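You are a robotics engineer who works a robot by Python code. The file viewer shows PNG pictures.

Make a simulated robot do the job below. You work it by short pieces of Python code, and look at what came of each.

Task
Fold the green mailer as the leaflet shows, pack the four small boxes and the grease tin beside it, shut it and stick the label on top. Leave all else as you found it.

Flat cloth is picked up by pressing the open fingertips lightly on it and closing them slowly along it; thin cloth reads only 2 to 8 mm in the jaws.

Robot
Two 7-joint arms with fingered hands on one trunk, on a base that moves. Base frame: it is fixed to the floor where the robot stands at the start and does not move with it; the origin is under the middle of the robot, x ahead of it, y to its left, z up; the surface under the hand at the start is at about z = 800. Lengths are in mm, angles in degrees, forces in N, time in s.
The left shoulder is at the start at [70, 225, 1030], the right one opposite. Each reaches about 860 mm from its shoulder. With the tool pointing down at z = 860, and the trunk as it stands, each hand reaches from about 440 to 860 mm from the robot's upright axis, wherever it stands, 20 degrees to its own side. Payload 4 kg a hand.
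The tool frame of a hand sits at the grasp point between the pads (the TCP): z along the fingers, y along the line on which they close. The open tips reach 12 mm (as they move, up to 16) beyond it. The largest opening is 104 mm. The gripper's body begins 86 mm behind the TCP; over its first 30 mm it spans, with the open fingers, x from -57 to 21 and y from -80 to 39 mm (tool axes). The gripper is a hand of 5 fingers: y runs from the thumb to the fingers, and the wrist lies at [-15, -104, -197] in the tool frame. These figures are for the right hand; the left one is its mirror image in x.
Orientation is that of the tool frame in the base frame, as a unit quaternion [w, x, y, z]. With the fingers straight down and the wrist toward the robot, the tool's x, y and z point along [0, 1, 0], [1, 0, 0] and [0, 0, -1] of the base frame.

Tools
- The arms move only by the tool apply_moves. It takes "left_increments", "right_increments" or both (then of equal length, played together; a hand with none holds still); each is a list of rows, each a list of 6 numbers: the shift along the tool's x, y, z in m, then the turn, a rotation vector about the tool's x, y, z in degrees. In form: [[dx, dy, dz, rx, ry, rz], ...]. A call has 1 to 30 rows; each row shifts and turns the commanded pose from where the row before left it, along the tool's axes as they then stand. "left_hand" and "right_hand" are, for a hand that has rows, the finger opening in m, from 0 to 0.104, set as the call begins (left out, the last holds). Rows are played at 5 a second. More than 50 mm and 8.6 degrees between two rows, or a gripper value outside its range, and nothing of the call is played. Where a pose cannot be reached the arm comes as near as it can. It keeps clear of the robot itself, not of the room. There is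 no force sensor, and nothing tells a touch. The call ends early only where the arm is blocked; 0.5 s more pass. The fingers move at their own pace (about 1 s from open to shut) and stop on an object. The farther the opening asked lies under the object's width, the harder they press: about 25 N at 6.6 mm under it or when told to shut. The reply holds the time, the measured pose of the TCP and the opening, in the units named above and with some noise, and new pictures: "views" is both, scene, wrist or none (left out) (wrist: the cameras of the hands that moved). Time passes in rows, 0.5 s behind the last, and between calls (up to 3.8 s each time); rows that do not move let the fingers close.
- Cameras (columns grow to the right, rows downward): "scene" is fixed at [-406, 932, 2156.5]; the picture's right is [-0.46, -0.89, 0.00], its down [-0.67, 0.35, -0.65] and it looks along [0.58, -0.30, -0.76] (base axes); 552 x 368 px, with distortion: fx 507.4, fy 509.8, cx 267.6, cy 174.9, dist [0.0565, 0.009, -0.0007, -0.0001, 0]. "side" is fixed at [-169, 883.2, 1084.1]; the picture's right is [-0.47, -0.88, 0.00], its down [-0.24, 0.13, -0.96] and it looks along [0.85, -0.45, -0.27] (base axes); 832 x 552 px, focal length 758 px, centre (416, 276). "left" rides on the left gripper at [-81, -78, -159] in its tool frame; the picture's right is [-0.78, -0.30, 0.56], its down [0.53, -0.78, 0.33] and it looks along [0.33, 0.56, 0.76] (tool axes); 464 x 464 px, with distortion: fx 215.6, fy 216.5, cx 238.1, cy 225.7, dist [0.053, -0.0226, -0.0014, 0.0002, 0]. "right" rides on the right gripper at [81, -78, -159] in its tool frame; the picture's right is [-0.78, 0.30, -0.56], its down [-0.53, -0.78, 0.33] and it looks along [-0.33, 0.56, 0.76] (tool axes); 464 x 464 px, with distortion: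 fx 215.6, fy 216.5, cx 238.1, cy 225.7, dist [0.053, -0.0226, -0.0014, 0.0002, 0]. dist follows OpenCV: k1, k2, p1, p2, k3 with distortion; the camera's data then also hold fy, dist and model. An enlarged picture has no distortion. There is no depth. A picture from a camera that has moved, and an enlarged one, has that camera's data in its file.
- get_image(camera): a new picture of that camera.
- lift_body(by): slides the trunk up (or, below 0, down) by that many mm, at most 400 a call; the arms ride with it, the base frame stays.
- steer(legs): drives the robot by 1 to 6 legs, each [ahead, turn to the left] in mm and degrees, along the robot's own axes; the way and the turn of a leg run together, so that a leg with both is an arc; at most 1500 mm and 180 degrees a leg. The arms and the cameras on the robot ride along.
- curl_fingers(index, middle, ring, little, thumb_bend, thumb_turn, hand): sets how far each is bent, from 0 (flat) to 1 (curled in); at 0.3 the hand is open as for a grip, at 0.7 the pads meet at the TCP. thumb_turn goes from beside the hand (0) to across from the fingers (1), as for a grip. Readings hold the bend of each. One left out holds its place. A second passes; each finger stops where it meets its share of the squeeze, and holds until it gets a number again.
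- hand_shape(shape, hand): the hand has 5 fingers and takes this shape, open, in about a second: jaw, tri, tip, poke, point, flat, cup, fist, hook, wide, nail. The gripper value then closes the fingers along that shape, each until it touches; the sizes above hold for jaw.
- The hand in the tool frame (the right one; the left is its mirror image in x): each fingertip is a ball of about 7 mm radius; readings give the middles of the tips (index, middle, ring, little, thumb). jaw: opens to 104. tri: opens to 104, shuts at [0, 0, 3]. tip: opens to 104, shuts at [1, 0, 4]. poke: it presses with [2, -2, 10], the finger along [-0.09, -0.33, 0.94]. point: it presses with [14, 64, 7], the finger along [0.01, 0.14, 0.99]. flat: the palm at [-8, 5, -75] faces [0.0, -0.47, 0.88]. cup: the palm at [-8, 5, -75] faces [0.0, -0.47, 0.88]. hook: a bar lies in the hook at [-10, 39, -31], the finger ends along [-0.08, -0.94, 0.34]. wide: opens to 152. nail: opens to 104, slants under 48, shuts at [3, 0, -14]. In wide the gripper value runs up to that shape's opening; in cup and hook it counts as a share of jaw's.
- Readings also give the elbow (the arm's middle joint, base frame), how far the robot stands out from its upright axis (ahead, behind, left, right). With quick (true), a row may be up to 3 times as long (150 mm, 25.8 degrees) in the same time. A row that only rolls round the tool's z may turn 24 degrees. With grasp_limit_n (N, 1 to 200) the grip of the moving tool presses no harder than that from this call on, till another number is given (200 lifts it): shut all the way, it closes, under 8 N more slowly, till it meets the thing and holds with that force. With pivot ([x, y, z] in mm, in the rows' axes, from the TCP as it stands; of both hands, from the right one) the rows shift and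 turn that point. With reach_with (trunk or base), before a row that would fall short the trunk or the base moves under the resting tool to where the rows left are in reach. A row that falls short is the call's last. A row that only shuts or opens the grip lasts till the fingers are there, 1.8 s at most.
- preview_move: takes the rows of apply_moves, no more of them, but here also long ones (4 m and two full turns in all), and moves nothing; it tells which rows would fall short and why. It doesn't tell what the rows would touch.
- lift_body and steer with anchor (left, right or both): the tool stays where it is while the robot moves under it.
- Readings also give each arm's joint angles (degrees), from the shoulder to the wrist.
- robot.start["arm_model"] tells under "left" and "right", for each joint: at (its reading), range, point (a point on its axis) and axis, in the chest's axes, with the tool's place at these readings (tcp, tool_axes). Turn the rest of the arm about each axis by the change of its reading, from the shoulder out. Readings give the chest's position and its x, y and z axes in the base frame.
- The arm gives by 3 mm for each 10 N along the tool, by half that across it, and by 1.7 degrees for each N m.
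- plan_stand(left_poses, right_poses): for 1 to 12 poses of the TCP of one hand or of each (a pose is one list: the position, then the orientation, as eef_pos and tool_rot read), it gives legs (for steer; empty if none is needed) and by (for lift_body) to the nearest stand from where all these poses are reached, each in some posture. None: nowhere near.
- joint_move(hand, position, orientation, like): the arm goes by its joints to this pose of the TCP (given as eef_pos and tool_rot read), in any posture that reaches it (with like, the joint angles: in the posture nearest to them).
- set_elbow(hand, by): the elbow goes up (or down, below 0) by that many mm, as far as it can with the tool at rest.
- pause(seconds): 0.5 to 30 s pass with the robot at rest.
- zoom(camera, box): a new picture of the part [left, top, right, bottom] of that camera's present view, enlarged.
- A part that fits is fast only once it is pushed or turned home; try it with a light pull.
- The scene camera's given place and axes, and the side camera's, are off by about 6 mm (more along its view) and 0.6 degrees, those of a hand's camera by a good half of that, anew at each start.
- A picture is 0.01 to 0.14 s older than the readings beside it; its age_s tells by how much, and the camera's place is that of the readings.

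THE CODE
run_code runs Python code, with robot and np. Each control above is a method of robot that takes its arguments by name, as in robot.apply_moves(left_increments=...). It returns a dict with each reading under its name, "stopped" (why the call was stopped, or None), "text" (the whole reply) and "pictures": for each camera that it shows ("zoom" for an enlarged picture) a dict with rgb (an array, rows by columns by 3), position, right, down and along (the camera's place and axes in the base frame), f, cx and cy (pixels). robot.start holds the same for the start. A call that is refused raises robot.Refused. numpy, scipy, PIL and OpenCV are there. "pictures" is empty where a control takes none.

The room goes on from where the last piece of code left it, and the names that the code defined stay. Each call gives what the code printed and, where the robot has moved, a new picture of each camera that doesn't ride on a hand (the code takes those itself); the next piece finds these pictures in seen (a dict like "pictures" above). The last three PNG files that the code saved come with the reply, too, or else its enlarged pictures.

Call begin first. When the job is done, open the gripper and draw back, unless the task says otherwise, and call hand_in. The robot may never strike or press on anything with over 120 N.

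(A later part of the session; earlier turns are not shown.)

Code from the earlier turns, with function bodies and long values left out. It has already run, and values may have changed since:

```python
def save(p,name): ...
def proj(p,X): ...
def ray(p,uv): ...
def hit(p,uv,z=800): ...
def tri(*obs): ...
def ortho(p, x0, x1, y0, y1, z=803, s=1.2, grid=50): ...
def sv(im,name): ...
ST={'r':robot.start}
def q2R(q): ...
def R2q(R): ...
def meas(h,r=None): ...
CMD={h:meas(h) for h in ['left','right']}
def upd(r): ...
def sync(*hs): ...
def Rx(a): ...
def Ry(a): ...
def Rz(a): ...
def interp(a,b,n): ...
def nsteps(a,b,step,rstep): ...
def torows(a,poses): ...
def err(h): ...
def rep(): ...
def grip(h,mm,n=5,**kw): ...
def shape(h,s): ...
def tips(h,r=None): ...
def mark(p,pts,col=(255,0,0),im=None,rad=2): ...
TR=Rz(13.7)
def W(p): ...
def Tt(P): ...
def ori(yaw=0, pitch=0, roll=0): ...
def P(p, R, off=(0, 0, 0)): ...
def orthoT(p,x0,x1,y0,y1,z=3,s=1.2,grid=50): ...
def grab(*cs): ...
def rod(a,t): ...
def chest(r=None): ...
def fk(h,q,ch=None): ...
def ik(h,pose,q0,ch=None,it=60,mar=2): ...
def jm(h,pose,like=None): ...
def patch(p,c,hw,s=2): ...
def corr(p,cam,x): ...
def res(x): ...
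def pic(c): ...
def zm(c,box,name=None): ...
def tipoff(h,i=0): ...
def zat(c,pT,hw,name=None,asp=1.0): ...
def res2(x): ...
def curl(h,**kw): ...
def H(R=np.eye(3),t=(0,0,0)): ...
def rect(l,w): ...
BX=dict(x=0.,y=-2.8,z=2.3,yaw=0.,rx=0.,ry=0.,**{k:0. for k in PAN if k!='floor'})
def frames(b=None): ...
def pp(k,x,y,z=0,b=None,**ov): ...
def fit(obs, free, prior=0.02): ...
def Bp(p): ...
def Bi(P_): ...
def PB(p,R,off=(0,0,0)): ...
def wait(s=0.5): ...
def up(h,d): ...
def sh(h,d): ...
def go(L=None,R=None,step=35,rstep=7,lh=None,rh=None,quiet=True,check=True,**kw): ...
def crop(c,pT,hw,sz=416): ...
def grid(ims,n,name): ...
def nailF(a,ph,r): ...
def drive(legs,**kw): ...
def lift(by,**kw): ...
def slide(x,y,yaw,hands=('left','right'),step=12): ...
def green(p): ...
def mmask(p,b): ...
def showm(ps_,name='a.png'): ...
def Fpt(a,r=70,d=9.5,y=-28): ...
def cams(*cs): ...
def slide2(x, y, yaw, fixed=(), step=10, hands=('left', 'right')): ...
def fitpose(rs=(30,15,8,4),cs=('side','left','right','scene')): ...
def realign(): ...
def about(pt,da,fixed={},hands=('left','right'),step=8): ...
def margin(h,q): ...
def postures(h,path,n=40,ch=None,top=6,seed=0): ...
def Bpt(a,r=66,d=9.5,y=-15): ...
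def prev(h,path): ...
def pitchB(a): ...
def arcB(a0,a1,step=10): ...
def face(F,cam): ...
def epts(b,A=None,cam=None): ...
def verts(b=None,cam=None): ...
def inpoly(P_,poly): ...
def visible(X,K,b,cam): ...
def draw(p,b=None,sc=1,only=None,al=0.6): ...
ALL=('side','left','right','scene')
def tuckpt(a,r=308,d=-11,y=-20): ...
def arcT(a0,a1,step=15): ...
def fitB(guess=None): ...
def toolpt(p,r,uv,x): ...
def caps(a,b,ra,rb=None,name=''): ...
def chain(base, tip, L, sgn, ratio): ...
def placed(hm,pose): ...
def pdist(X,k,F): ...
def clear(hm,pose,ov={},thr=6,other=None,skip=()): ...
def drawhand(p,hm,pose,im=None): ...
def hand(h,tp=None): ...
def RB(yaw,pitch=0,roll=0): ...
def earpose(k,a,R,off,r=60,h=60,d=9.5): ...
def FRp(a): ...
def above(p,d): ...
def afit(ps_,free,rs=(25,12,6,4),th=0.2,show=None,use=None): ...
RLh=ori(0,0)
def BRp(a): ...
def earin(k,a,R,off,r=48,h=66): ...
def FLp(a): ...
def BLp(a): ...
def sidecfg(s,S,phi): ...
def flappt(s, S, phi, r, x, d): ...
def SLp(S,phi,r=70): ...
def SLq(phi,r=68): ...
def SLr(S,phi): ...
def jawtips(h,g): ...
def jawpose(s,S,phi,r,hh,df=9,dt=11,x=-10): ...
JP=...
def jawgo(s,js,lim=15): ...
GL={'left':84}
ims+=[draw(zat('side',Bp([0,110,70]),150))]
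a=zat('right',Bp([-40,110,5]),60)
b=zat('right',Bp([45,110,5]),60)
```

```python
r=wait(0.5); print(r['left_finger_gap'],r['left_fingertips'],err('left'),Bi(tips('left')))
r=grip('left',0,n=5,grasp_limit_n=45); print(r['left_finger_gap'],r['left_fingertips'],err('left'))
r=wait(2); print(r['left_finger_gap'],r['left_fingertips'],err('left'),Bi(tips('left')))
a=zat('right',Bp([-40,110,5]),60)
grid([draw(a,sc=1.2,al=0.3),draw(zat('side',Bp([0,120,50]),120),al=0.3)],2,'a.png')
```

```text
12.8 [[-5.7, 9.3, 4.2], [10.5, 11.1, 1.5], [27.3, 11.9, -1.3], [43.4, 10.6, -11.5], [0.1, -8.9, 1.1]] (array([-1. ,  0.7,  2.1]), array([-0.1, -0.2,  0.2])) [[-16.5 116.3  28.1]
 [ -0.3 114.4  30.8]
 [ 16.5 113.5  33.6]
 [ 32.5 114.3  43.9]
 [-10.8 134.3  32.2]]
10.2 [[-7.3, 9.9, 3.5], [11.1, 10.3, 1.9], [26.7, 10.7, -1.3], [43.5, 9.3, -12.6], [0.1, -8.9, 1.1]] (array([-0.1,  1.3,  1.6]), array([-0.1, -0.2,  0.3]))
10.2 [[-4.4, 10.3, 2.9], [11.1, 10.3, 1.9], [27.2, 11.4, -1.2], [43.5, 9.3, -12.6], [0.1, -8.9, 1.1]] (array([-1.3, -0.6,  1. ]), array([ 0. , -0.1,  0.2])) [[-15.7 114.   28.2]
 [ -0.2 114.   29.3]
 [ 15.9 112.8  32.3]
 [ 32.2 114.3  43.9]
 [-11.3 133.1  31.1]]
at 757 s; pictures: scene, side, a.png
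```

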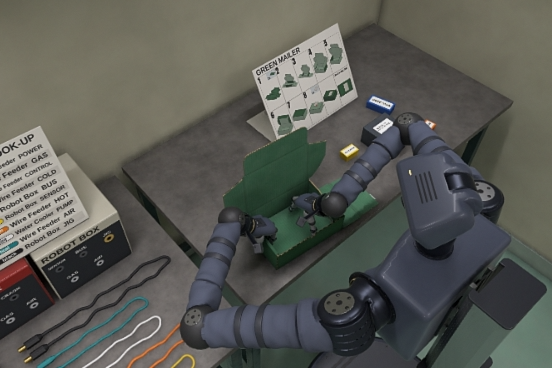

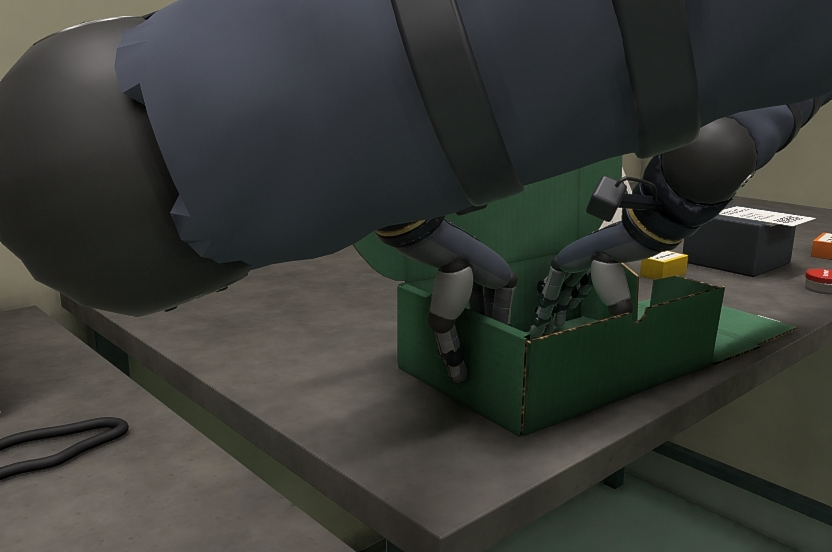

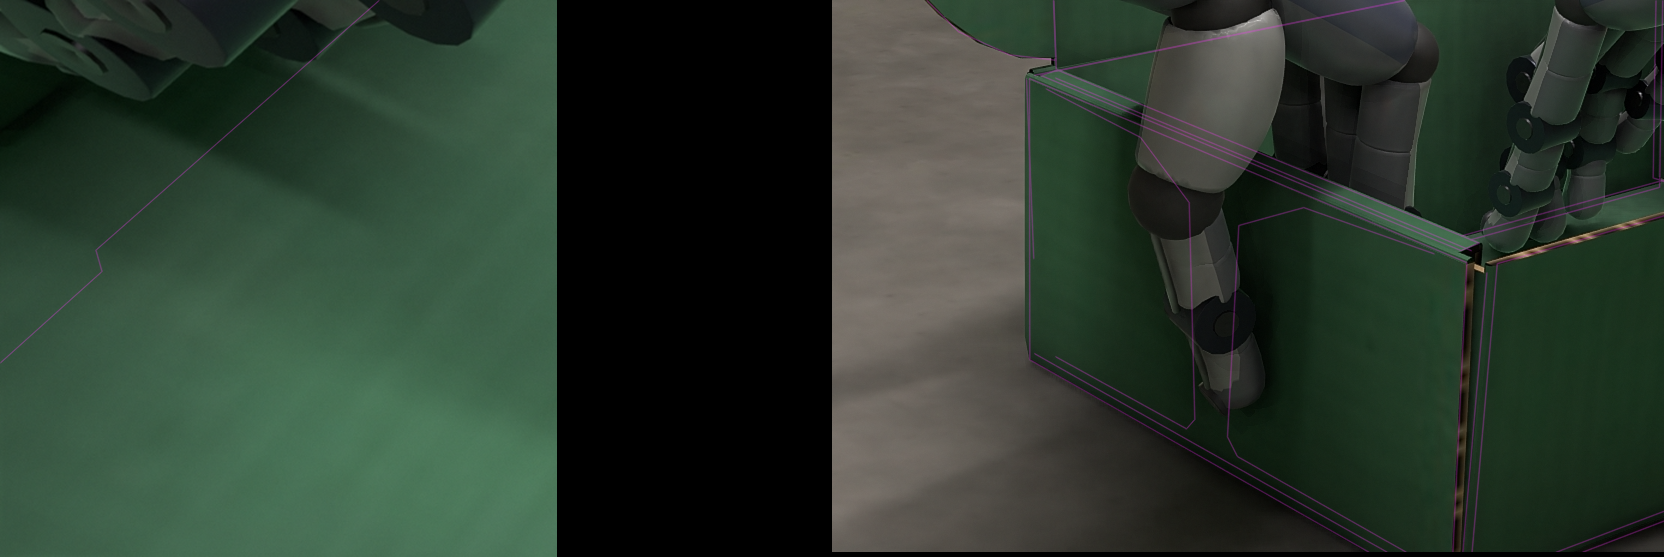

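```python
wait(3)
grip('left',45,n=5,grasp_limit_n=200); go(L=up('left',100),step=20); go(L=P([-170,290,170],ori(-60,0)))
BX.update(sidecfg('L',90,180))
go(R=[PB([3,-42,30],RLh),PB([-15,-25,115],RLh)],step=20)
afit(cams(*ALL),['x','y','yaw','B','F'],rs=(8,4))
a=zat('right',Bp([10,120,20]),90); 
grid([draw(a,sc=1.3,al=0.0),draw(zat('side',Bp([0,120,50]),150),al=0.0)],2,'a.png')
```

```text
{'x': -127.2, 'y': -27.6, 'yaw': -5.8, 'B': 86.5, 'F': 87.5} n [313, 235, 96, 297] med 0.66
at 772 s; pictures: scene, side, a.png
```

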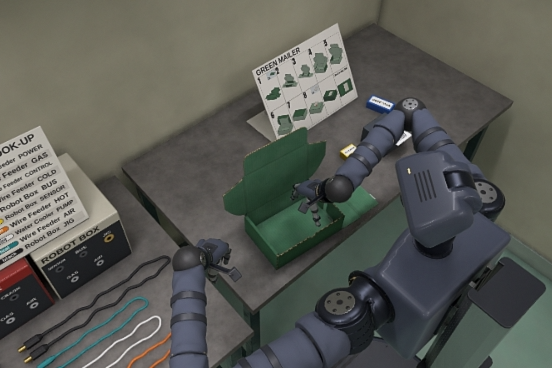

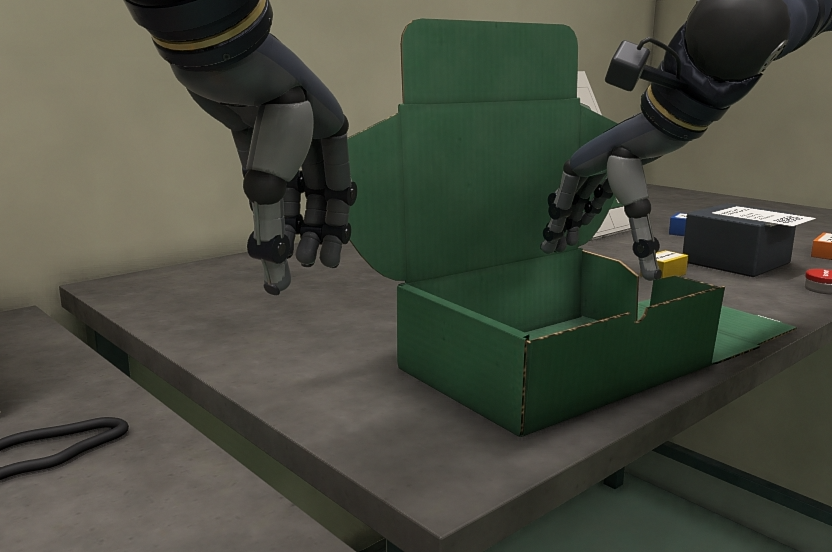

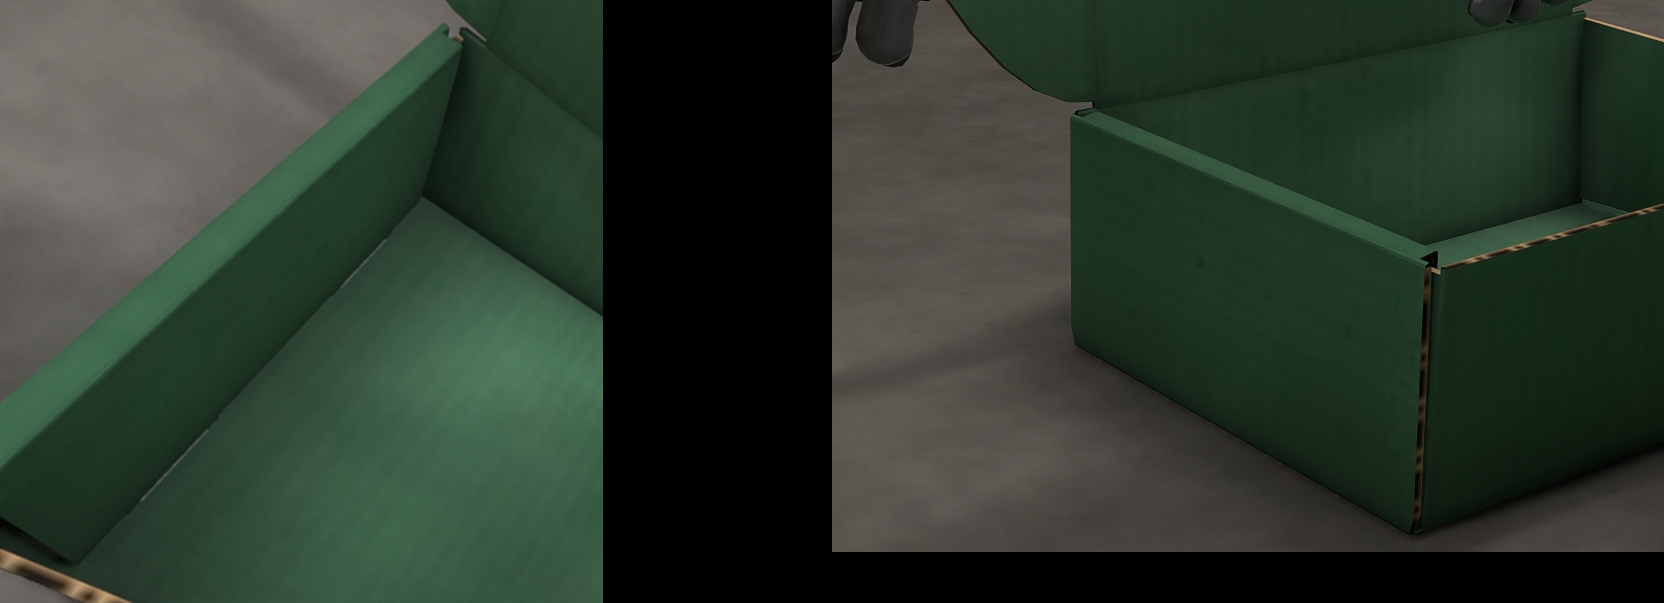

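```python
go(R=PB([-86,-32,118],ori(0,0)),rh=50); go(R=PB([-86,-32,58],ori(0,0)),step=20)
grip('right',0,n=8,grasp_limit_n=25)
slide(-142,15,-15,hands=('right',),step=6)
afit(cams(*ALL),['x','y','yaw','B','F'],rs=(25,12,6,4))
go(R=(CMD['right'][0],TR@RB(0,0)))
grip('right',50,n=6,grasp_limit_n=200); go(R=up('right',62))
go(R=[PB([-40,-60,140],ori(35,0)),P([-190,-320,150],ori(70,0))])
go(L=PB([-8,42,125],RLh),lh=104)
shape('right','nail'); grip('right',46,n=8); curl('right',index=1,middle=1,ring=1,little=1); wait(3)
afit(cams(*ALL),['x','y','yaw','B','F','FR','BR'],rs=(12,6,4))
showm([pic('left'),pic('right')]); print(Bp([-66,-284,0]))
```

```text
{'x': -143.5, 'y': 11.2, 'yaw': -18.9, 'B': 85.7, 'F': 87.8} n [295, 231, 181, 297] med 0.82
{'x': -140.9, 'y': -9.7, 'yaw': -23.5, 'B': 85.0, 'F': 90.6, 'FR': 84.7, 'BR': 93.0} n [261, 51, 257, 273] med 0.94
[-314.7 -243.8    0. ]
at 799 s; pictures: scene, side, a.png
```

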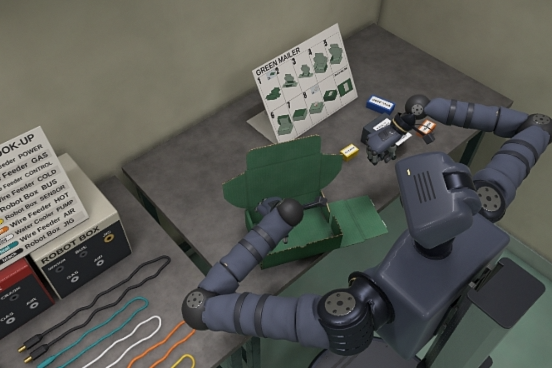

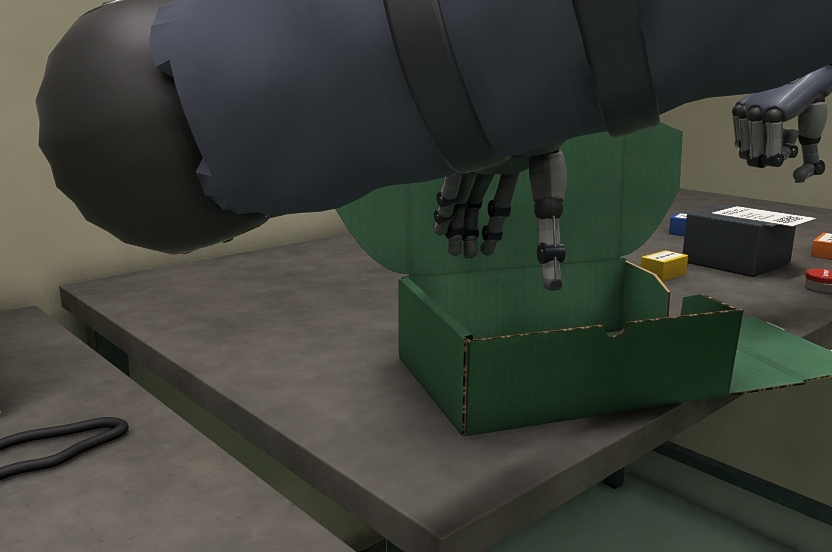

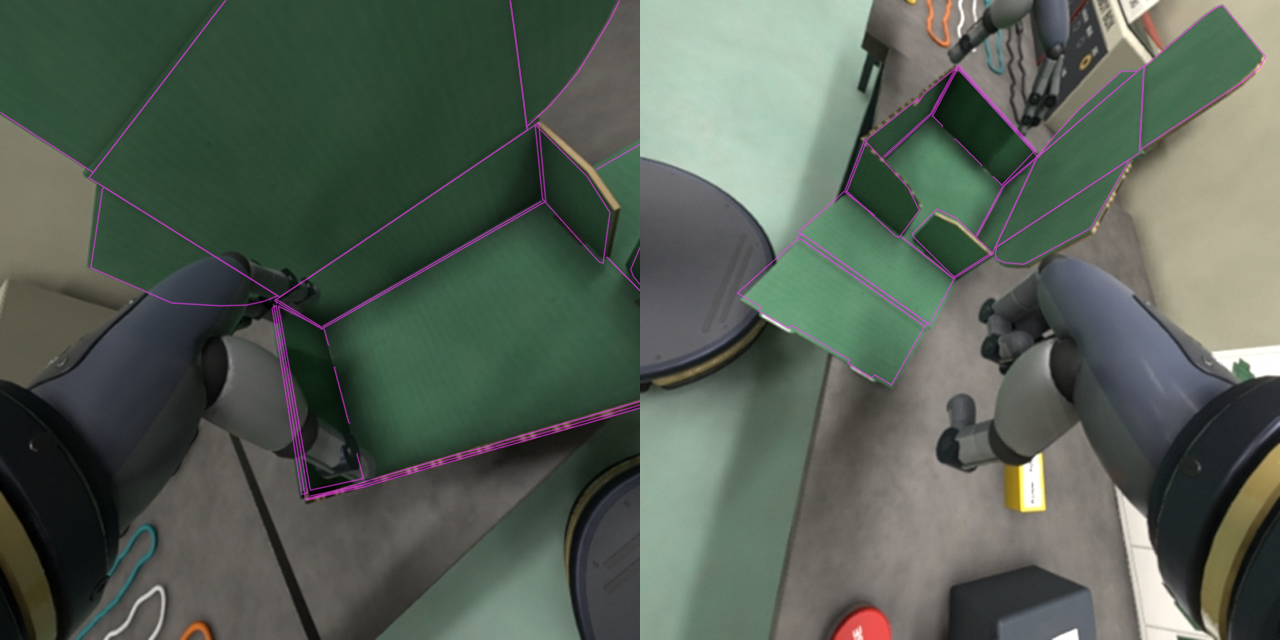

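```python
drive([[-30,0]])
go(L=PB([-5,42,125],RLh)); afit(cams(*ALL),['x','y','yaw','B','F','FR','BR'],rs=(8,4))
go(L=PB([-5,42,64],RLh),step=15); go(L=PB([-19,42,64],RLh),step=4); go(L=PB([2,42,50],RLh),step=10)
afit(cams(*ALL),['x','y','yaw','B','F'],rs=(8,4))
go(L=PB([5,42,18],RLh),step=12); go(L=PB([5,42,7],RLh),step=4); print(err('left')[0])
afit(cams(*ALL),['x','y','yaw','B','F','FR','BR'],rs=(8,4))
hl=hand('left'); hr=hand('right'); oTR=tipoff('right',4); print(oTR)
def SRp(S,phi,r=70): return P(flappt('R',S,phi,r,np.interp(S,[0,40],[-40,-15]),9),RB(90,np.interp(S+phi,[0,10,60,110],[10,12,25,20])),oTR)
for S,phi in [(0,0),(15,3),(30,8),(50,12),(70,14),(88,16)]: print(S,clear(hr,SRp(S,phi),sidecfg('R',S,phi),other=(hl,CMD['left']),thr=8))
prev('right',[above(SRp(0,0,98),60),SRp(0,0,98)]+[SRp(S,phi) for S,phi in [(0,0),(15,3),(30,8),(50,12),(70,14),(88,16)]])
```

```text
robot [-127.5, 349.5, 13.4] [-630.2   -3.4  362.6]
{'x': -142.6, 'y': -8.7, 'yaw': -23.5, 'B': 84.5, 'F': 91.7, 'FR': 85.2, 'BR': 91.4} n [254, 95, 262, 272] med 0.85
{'x': -144.9, 'y': -7.0, 'yaw': -23.2, 'B': 84.7, 'F': 91.2} n [225, 50, 243, 263] med 0.88
[0.8 0.8 6.4]
{'x': -145.4, 'y': -7.4, 'yaw': -23.2, 'B': 84.9, 'F': 90.1, 'FR': 86.0, 'BR': 91.3} n [218, 43, 236, 273] med 0.96
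[  0.8 -31.3 -15.2]
0 IR:index1:6 IR:index2:6 IR:middle1:4 IR:middle2:4 IR:ring1:7 IR:ring2:7 IR:thumb2:-3 IR:thumb3:-2
15 IR:thumb1:7 IR:thumb2:0 IR:thumb3:-0
30 IR:thumb3:-0
50 IR:thumb3:-0
70 IR:thumb3:-0
88 IR:thumb3:-0
9 every row is in reach
at 807 s; pictures: scene, side
```

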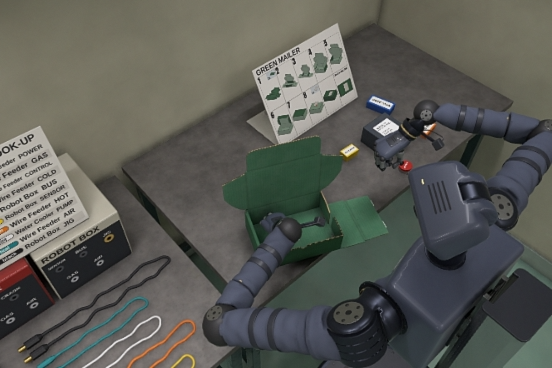

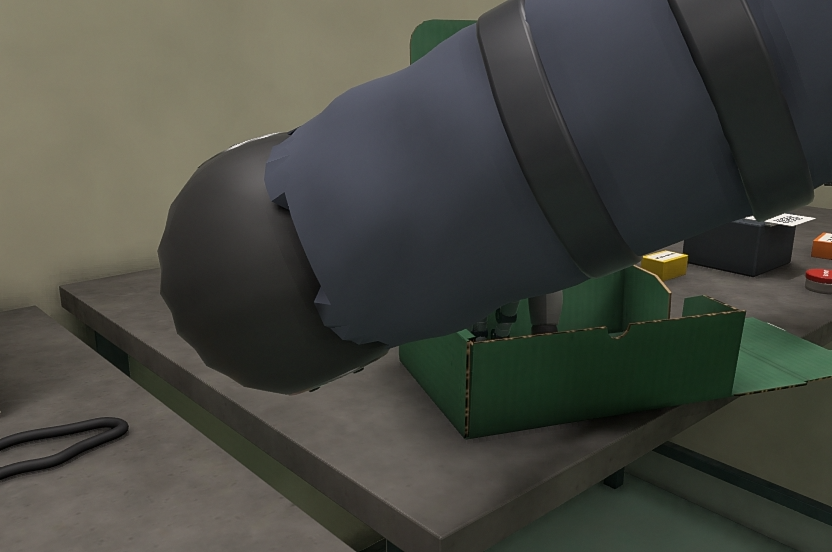

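```python
go(R=[above(SRp(0,0,100),60),above(SRp(0,0,100),-2)],step=18)
go(R=above(SRp(0,0,72),-2),step=8); print(err('right')[0])
go(R=[SRp(S,S*0.27,72 if S<15 else 70) for S in range(3,55,4)],step=10)
BX.update(sidecfg('R',49,15)); ims=[draw(pic('left'),sc=1.3)]
go(R=[SRp(S,np.interp(S,[51,90],[14,16])) for S in range(54,91,4)],step=10)
BX.update(sidecfg('R',90,15))
afit(cams(*ALL),['x','y','yaw','B','F','SR','IR'],rs=(15,8,4))
ims+=[draw(pic('left'),sc=1.3),draw(pic('right'),sc=1.3)]; grid(ims,3,'a.png')
```

```text
[ 0.4  1.5 -0.3]
{'x': -143.1, 'y': -10.1, 'yaw': -22.4, 'B': 85.7, 'F': 89.1, 'SR': 88.1, 'IR': 19.0} n [201, 46, 89, 224] med 0.93
at 827 s; pictures: scene, side, a.png
```

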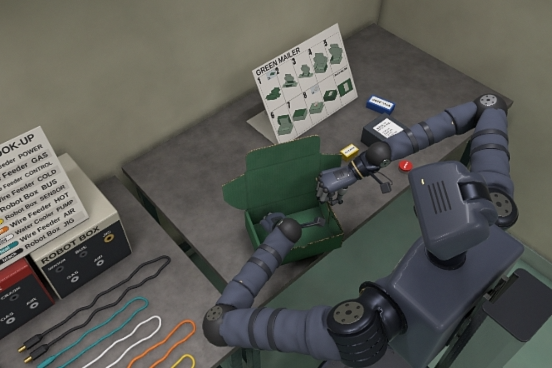

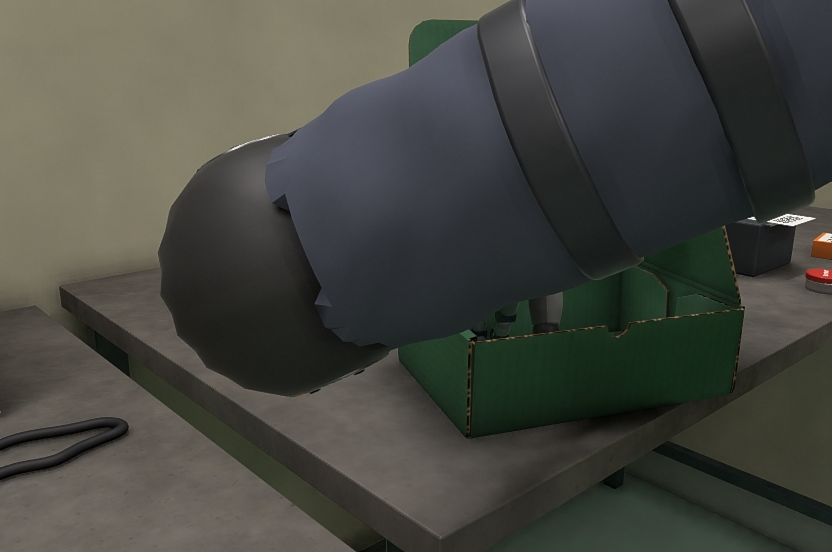

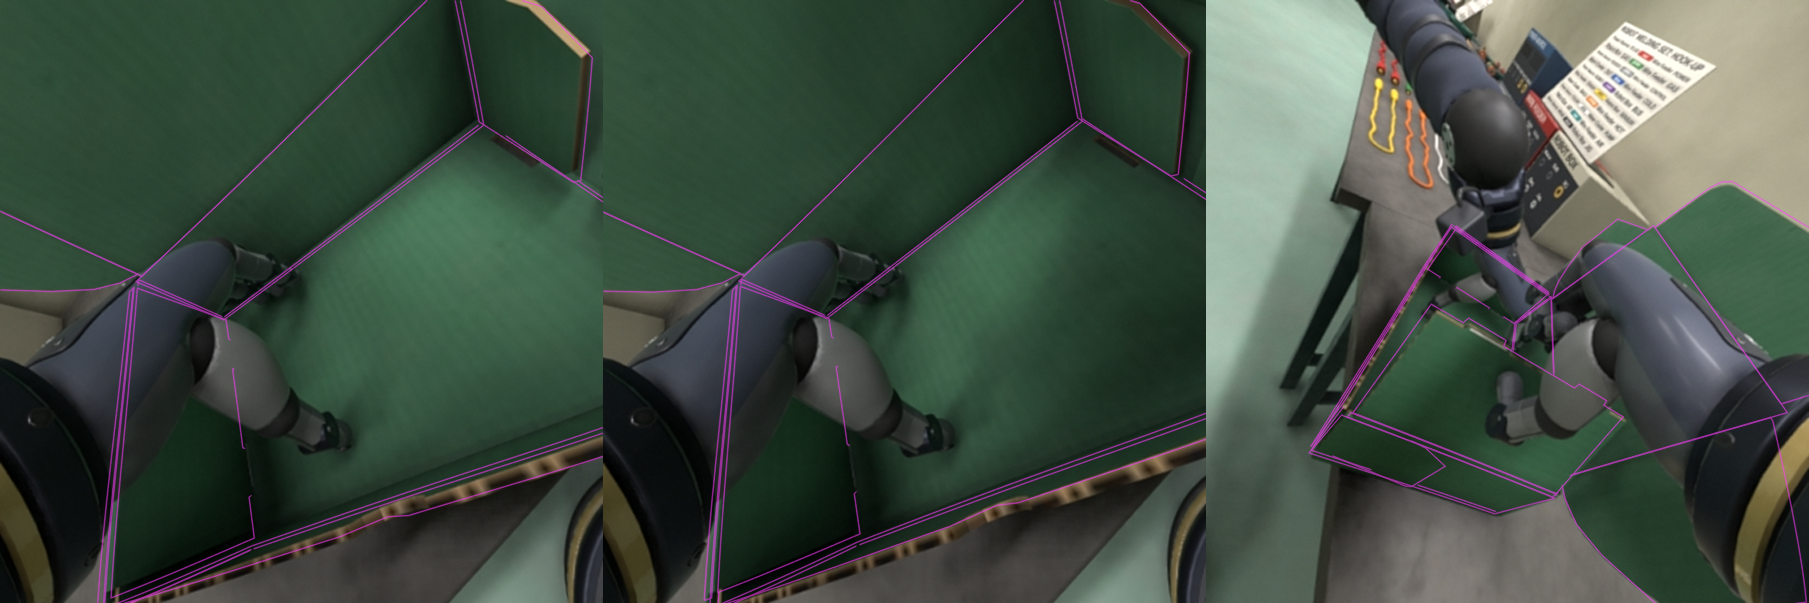

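```python
def SRq(phi,r=68): return P(flappt('R',90,phi,r,-15,9),RB(90,np.interp(phi,[16,60,90,120],[20,10,0,-15])),oTR)
for phi in (50,70,90): print(phi,clear(hr,SRq(phi),sidecfg('R',90,phi),other=(hl,CMD['left']),thr=8))
go(R=[SRq(p_) for p_ in range(20,93,4)],step=8); print(err('right'))
BX.update(sidecfg('R',90,92)); 
grid([draw(zat('side',Bp([-20,-100,70]),130),al=0.4),draw(pic('right'),sc=1.2,al=0.4)],2,'a.png')
```

```text
50 IR:thumb3:-0
70 IR:thumb3:-0
90 IR:thumb2:4 IR:thumb3:-0
(array([1.6, 0.8, 1.5]), array([0.3, 0.1, 0.1]))
at 834 s; pictures: scene, side, a.png
```

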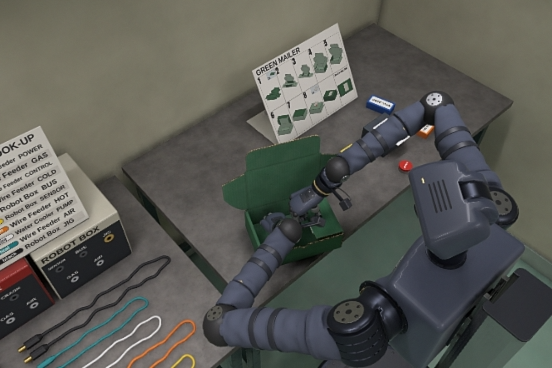

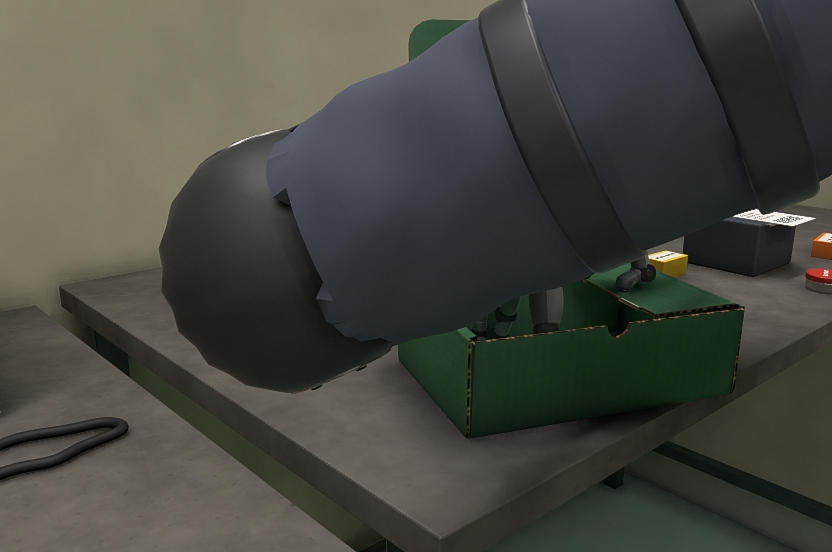

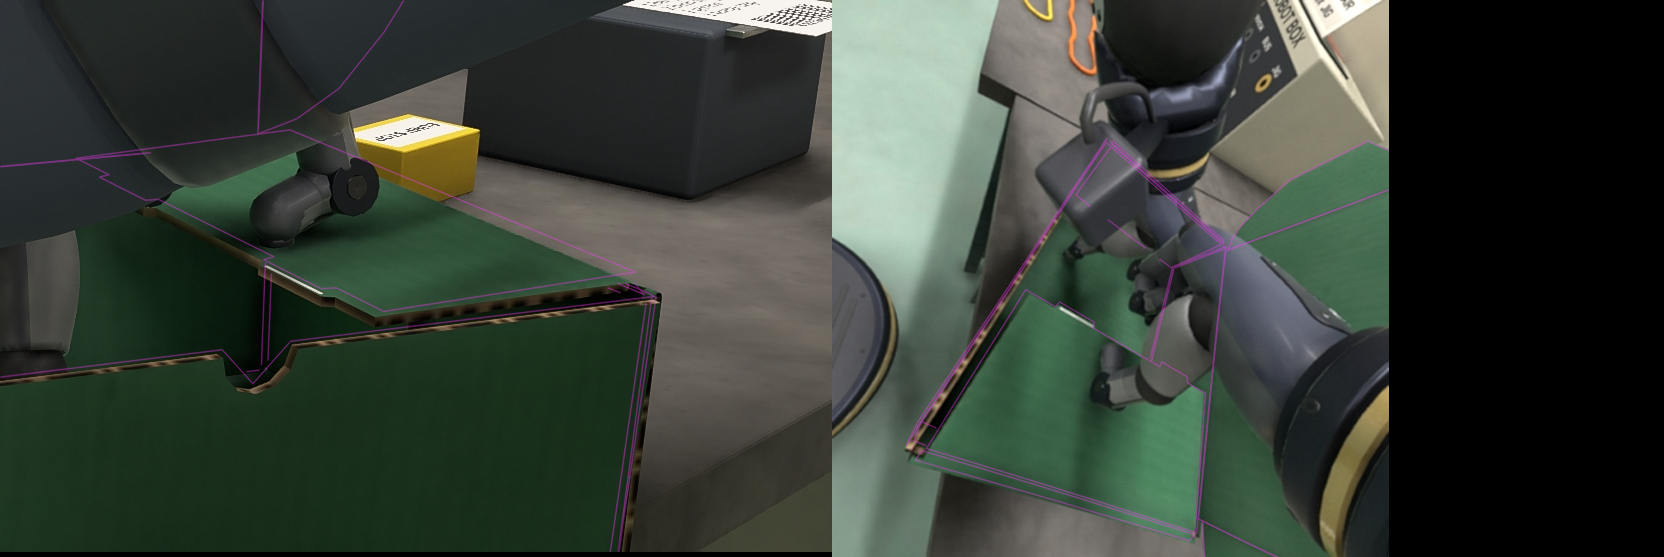

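```python
wait(12)
go(R=[SRq(p_) for p_ in range(90,54,-5)],step=8)
def SRr(S,phi): return P(flappt('R',S,phi,68,-15,9),RB(90,np.interp(S+phi,[80,145],[30,12])),oTR)
go(R=[SRr(S,phi) for S,phi in [(85,53),(78,50),(70,47)]],step=8)
go(R=sh('right',[0,-45,10]),step=15)
shape('right','jaw'); grip('right',75,n=5,grasp_limit_n=20); wait(1)
BX.update(sidecfg('R',68,68)); afit(cams(*ALL),['x','y','yaw','SR','IR'],rs=(15,8,4))
S0=BX['SR']; ph0=BX['MR']+BX['IR']
JR=[(S0,ph0,64,62,16,18),(S0,ph0,64,62,9,11)]+JP[2:]
for j in JR[:8]:
    po,g,pt=jawpose('R',*j); print(np.round(j[:2]),round(g),round(pt),clear(hand('right',jawtips('right',g)),po,sidecfg('R',*j[:2]),other=(hl,CMD['left']),thr=2),Tt(po[0]+po[1]@[-15,-104,-197]))
prev('right',[jawpose('R',*j)[0] for j in JR])
showm([pic('side'),pic('right')])
```

```text
{'x': -142.6, 'y': -9.1, 'yaw': -22.4, 'SR': 67.9, 'IR': 32.1} n [203, 48, 139, 219] med 1.0
[68. 66.] 83 64  [-279.7 -354.4   90.9]
[68. 66.] 75 62 IR:index3:0 IR:middle3:-0 [-277.5 -349.1   94.8]
[80 70] 75 47 IR:index3:0 IR:middle3:-0 [-266.4 -322.1  152.1]
[89 74] 74 35 FR:thumb3:1 IR:index3:0 IR:middle3:-0 [-254.  -292.2  191.4]
[89 90] 71 25 FR:thumb3:1 IR:index3:0 IR:middle3:-0 [-244.2 -268.3  217.5]
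[ 89 105] 67 15 FR:thumb3:1 IR:index3:0 IR:middle3:-0 [-234.4 -244.6  234.6]
[ 89 118] 61 8 FR:thumb3:1 IR:index3:0 IR:middle3:-0 [-226.3 -225.   244.5]
[ 89 128] 55 3 FR:thumb3:1 IR:index3:0 IR:middle3:-0 [-221.9 -214.3  246.7]
17 every row is in reach
at 863 s; pictures: scene, side, a.png
```

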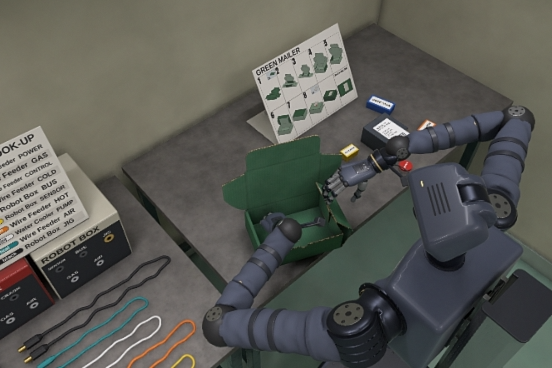

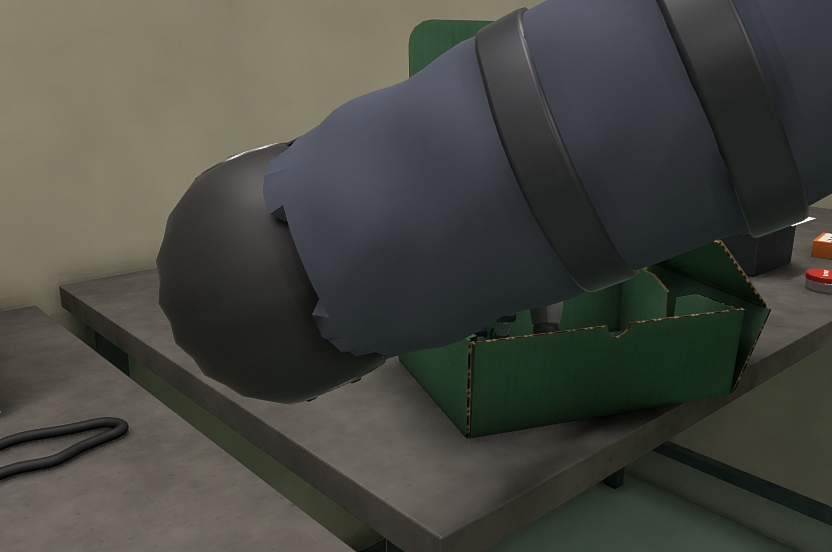

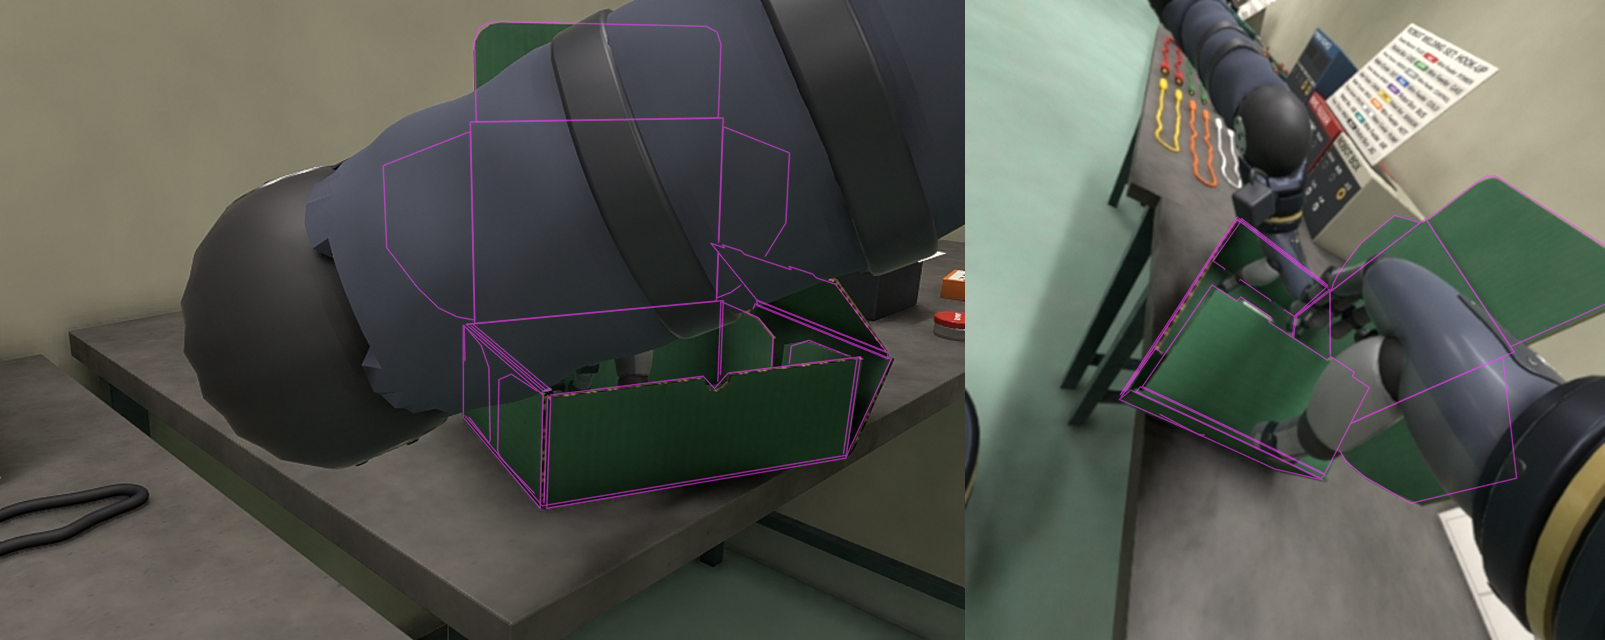

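```python
GL['right']=75
go(R=jawpose('R',*JR[0])[0],step=15); print(Tt(ST['r']['right_elbow']))
jawgo('R',JR[1:7],lim=20); ims=[draw(zat('side',Bp([-20,-100,60]),130),al=0.4)]
jawgo('R',JR[7:10],lim=20); ims+=[draw(zat('side',Bp([-20,-100,60]),130),al=0.4),draw(pic('right'),sc=552/464),draw(pic('left'),sc=552/464)]
grid(ims,2,'a.png')
```

```text
[-549.1 -491.8  159.3]
(67.88534208569602, 66.11047515207484) 75 74.0 [1.2 0.9 0.9]
(80, 70) 75 74.0 [ 1.1  1.5 -0.4]
(89, 74) 75 73.9 [ 0.3 -0.4 -0.7]
(89, 90) 71 71.8 [ 0.7 -0.3 -0.5]
(89, 105) 67 67.6 [ 1.9 -0.2 -0.3]
(89, 118) 61 62.1 [ 0.7 -0.3 -1.2]
(89, 128) 55 56.0 [ 1.1  1.2 -0. ]
(89, 137) 49 46.0 [ 1.1  1.3 -1.2]
(89, 145) 43 43.1 [ 2.   0.4 -0.5]
at 882 s; pictures: scene, side, a.png
```

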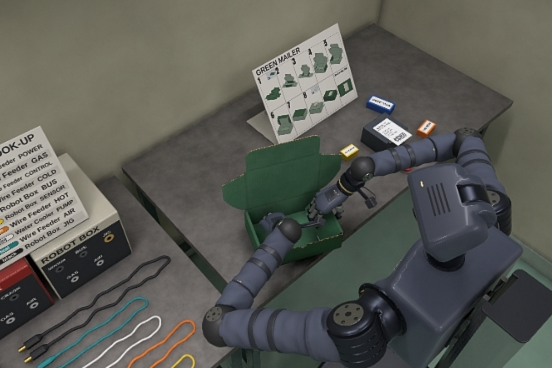

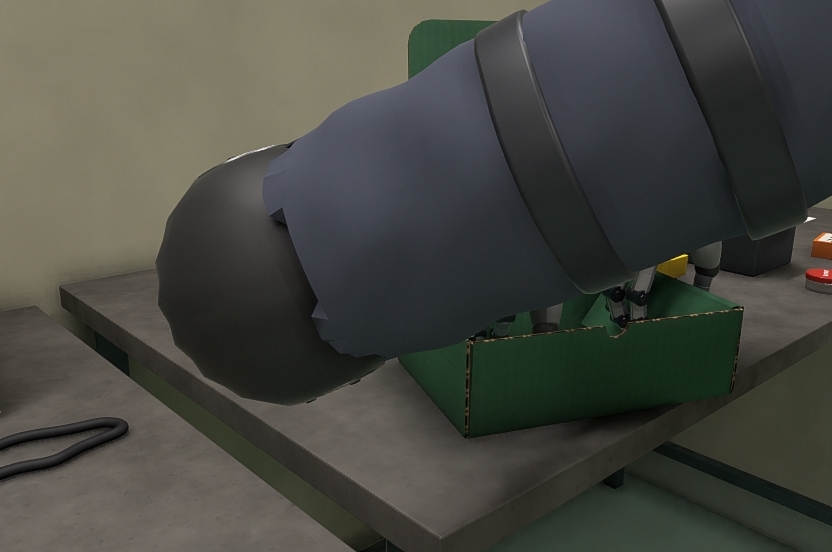

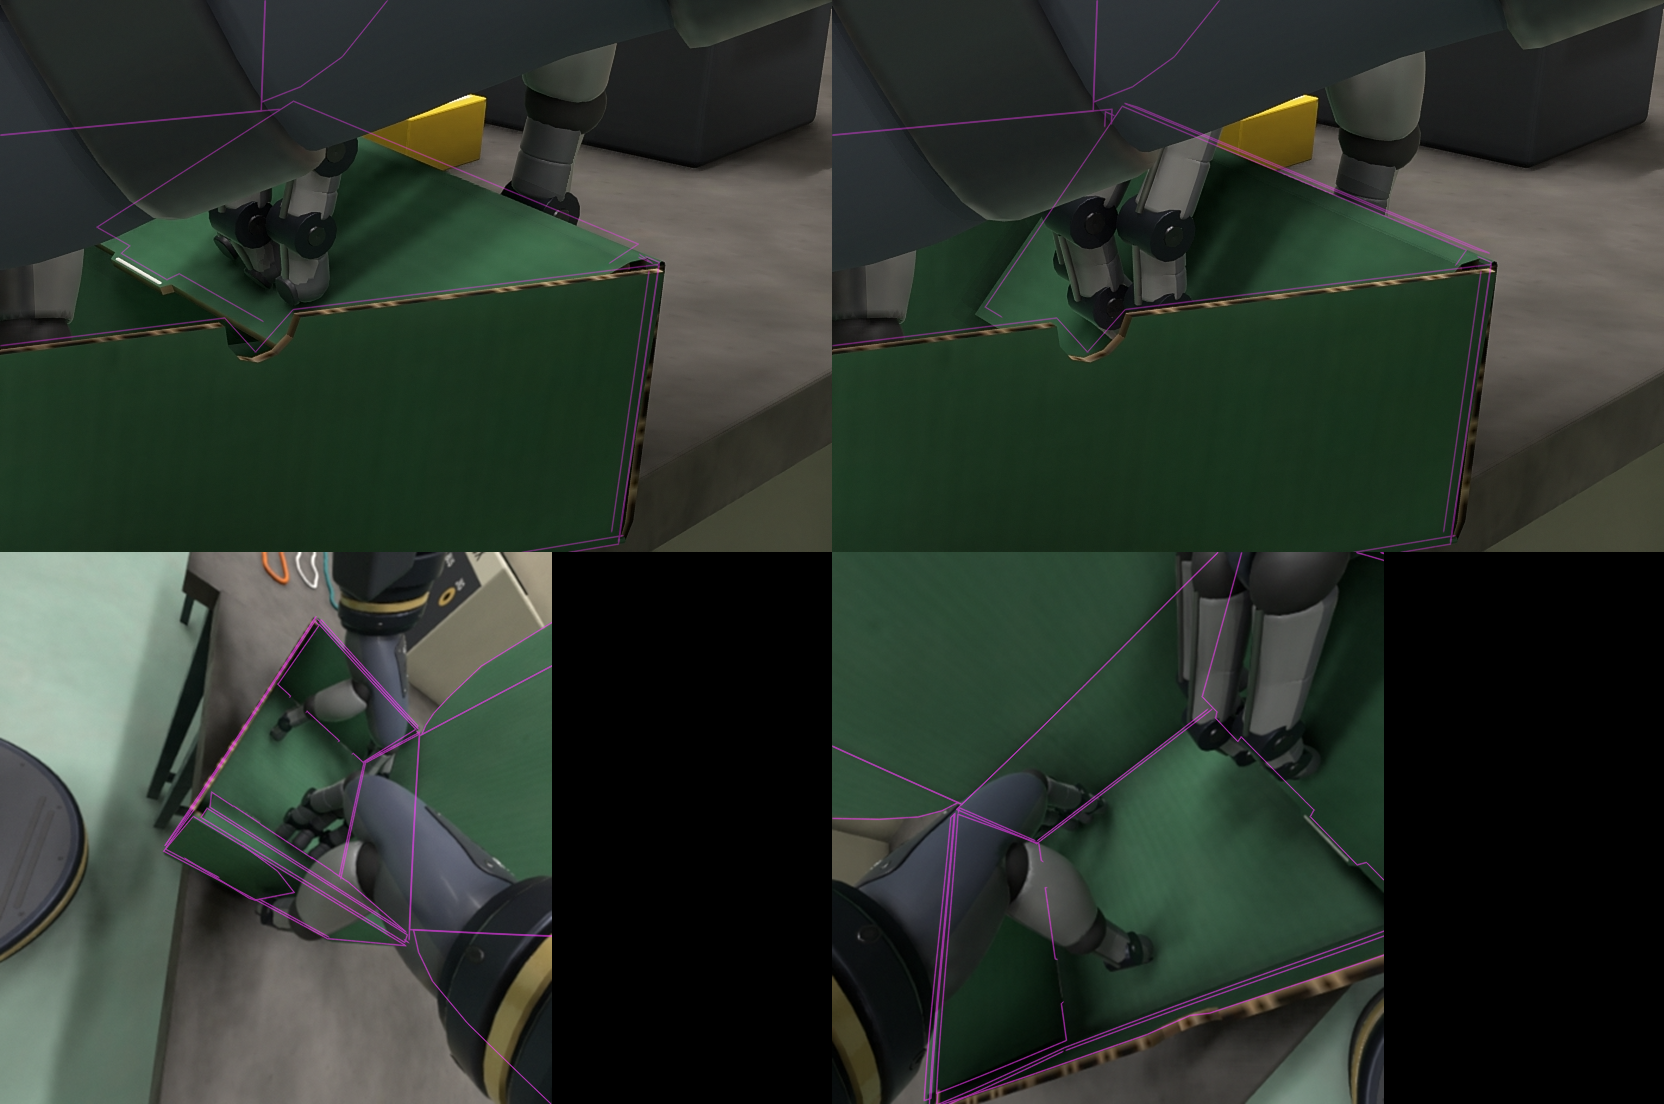

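```python
jawgo('R',JR[10:13],lim=20)
jawgo('R',JR[13:14],lim=30)
r=grip('right',0,n=5,grasp_limit_n=40); print(r['right_finger_gap'],err('right')[0])
for i in range(6):
    r=wait(1.5); print(r['right_finger_gap'],err('right')[0])
    if r['right_finger_gap']<13: break
go(R=jawpose('R',*JR[14])[0],step=3); BX.update(sidecfg('R',90,180))
r=wait(3); print(r['right_finger_gap'],err('right')[0],Bi(tips('right')))
grid([draw(zat('side',Bp([-20,-100,60]),130),al=0.3),draw(zat('left',Bp([0,-120,10]),120),sc=552/464,al=0.3)],2,'a.png')
```

```text
(89, 152) 37 36.3 [ 0.9  1.6 -0.7]
(89, 159) 31 28.3 [1.2 0.6 0.3]
(89, 166) 24 27.7 [1.6 0.7 1.5]
(90, 173) 16 22.7 [1.9 2.  3. ]
22.0 [2.1 1.9 3. ]
22.1 [1.1 2.8 2.5]
21.8 [1.6 1.8 3. ]
21.7 [1.5 1.6 2.8]
21.5 [1.5 1.4 2.7]
20.3 [0.3 1.1 2.3]
20.4 [0.3 0.8 2.2]
13.7 [0.1 0.9 1.5] [[ -16.  -113.3   29.8]
 [  -0.1 -112.5   30.2]
 [  16.7 -110.8   34.1]
 [  32.8 -110.5   43.5]
 [ -11.6 -132.6   31.6]]
at 905 s; pictures: scene, side, a.png
```

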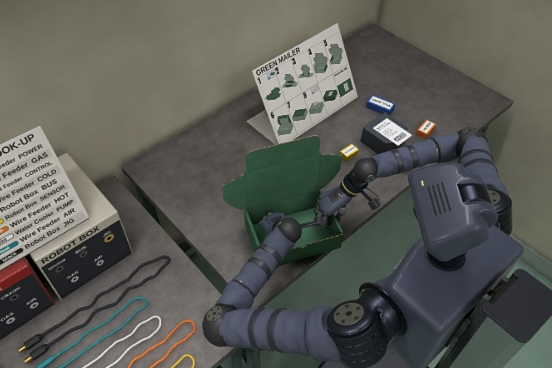

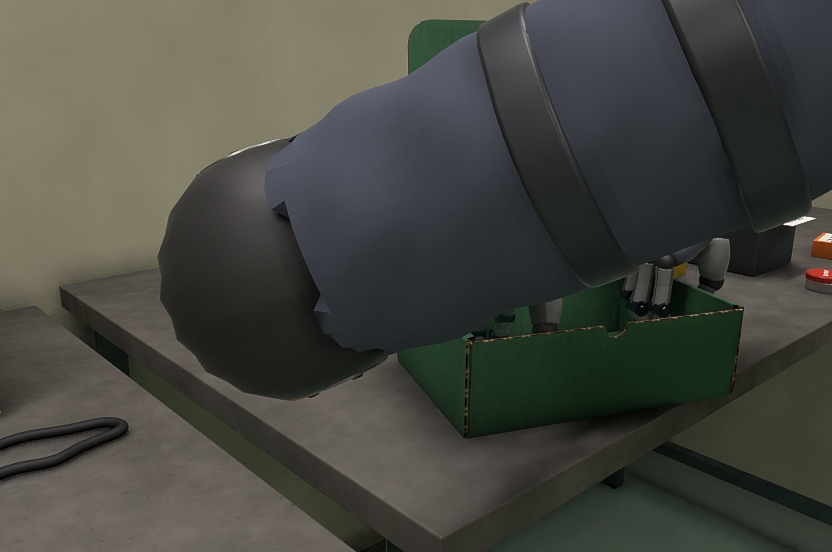

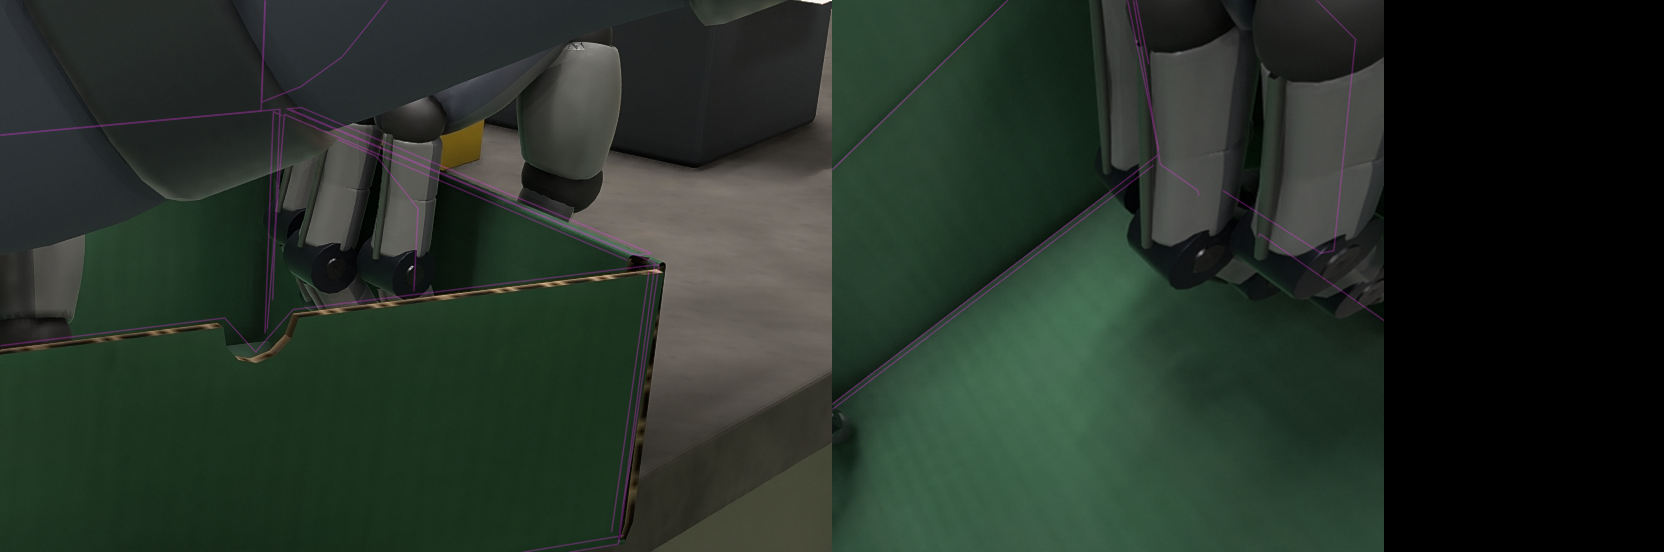

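```python
r=grip('right',0,n=5,grasp_limit_n=45); r=wait(3); print(r['right_finger_gap'],Bi(tips('right'))[[0,1,4]])
grip('right',45,n=6,grasp_limit_n=200); go(R=up('right',100),step=20); go(R=P([-190,-300,170],ori(60,0)))
go(L=[PB([0,42,30],RLh),PB([-12,25,115],RLh)],step=20)
afit(cams(*ALL),['x','y','yaw','B','F','SR','SL'],rs=(8,4))
grid([draw(zat('left',Bp([10,-120,20]),90),sc=1.3,al=0),draw(zat('right',Bp([0,120,20]),70),sc=1.3,al=0)],2,'a.png')
```

```text
9.7 [[ -15.1 -113.3   30.3]
 [   2.3 -112.8   29.6]
 [  -9.9 -132.4   32.3]]
{'x': -142.3, 'y': -8.5, 'yaw': -22.4, 'B': 85.5, 'F': 89.9, 'SR': 88.4, 'SL': 88.2} n [250, 106, 221, 283] med 0.76
at 921 s; pictures: scene, side, a.png
```

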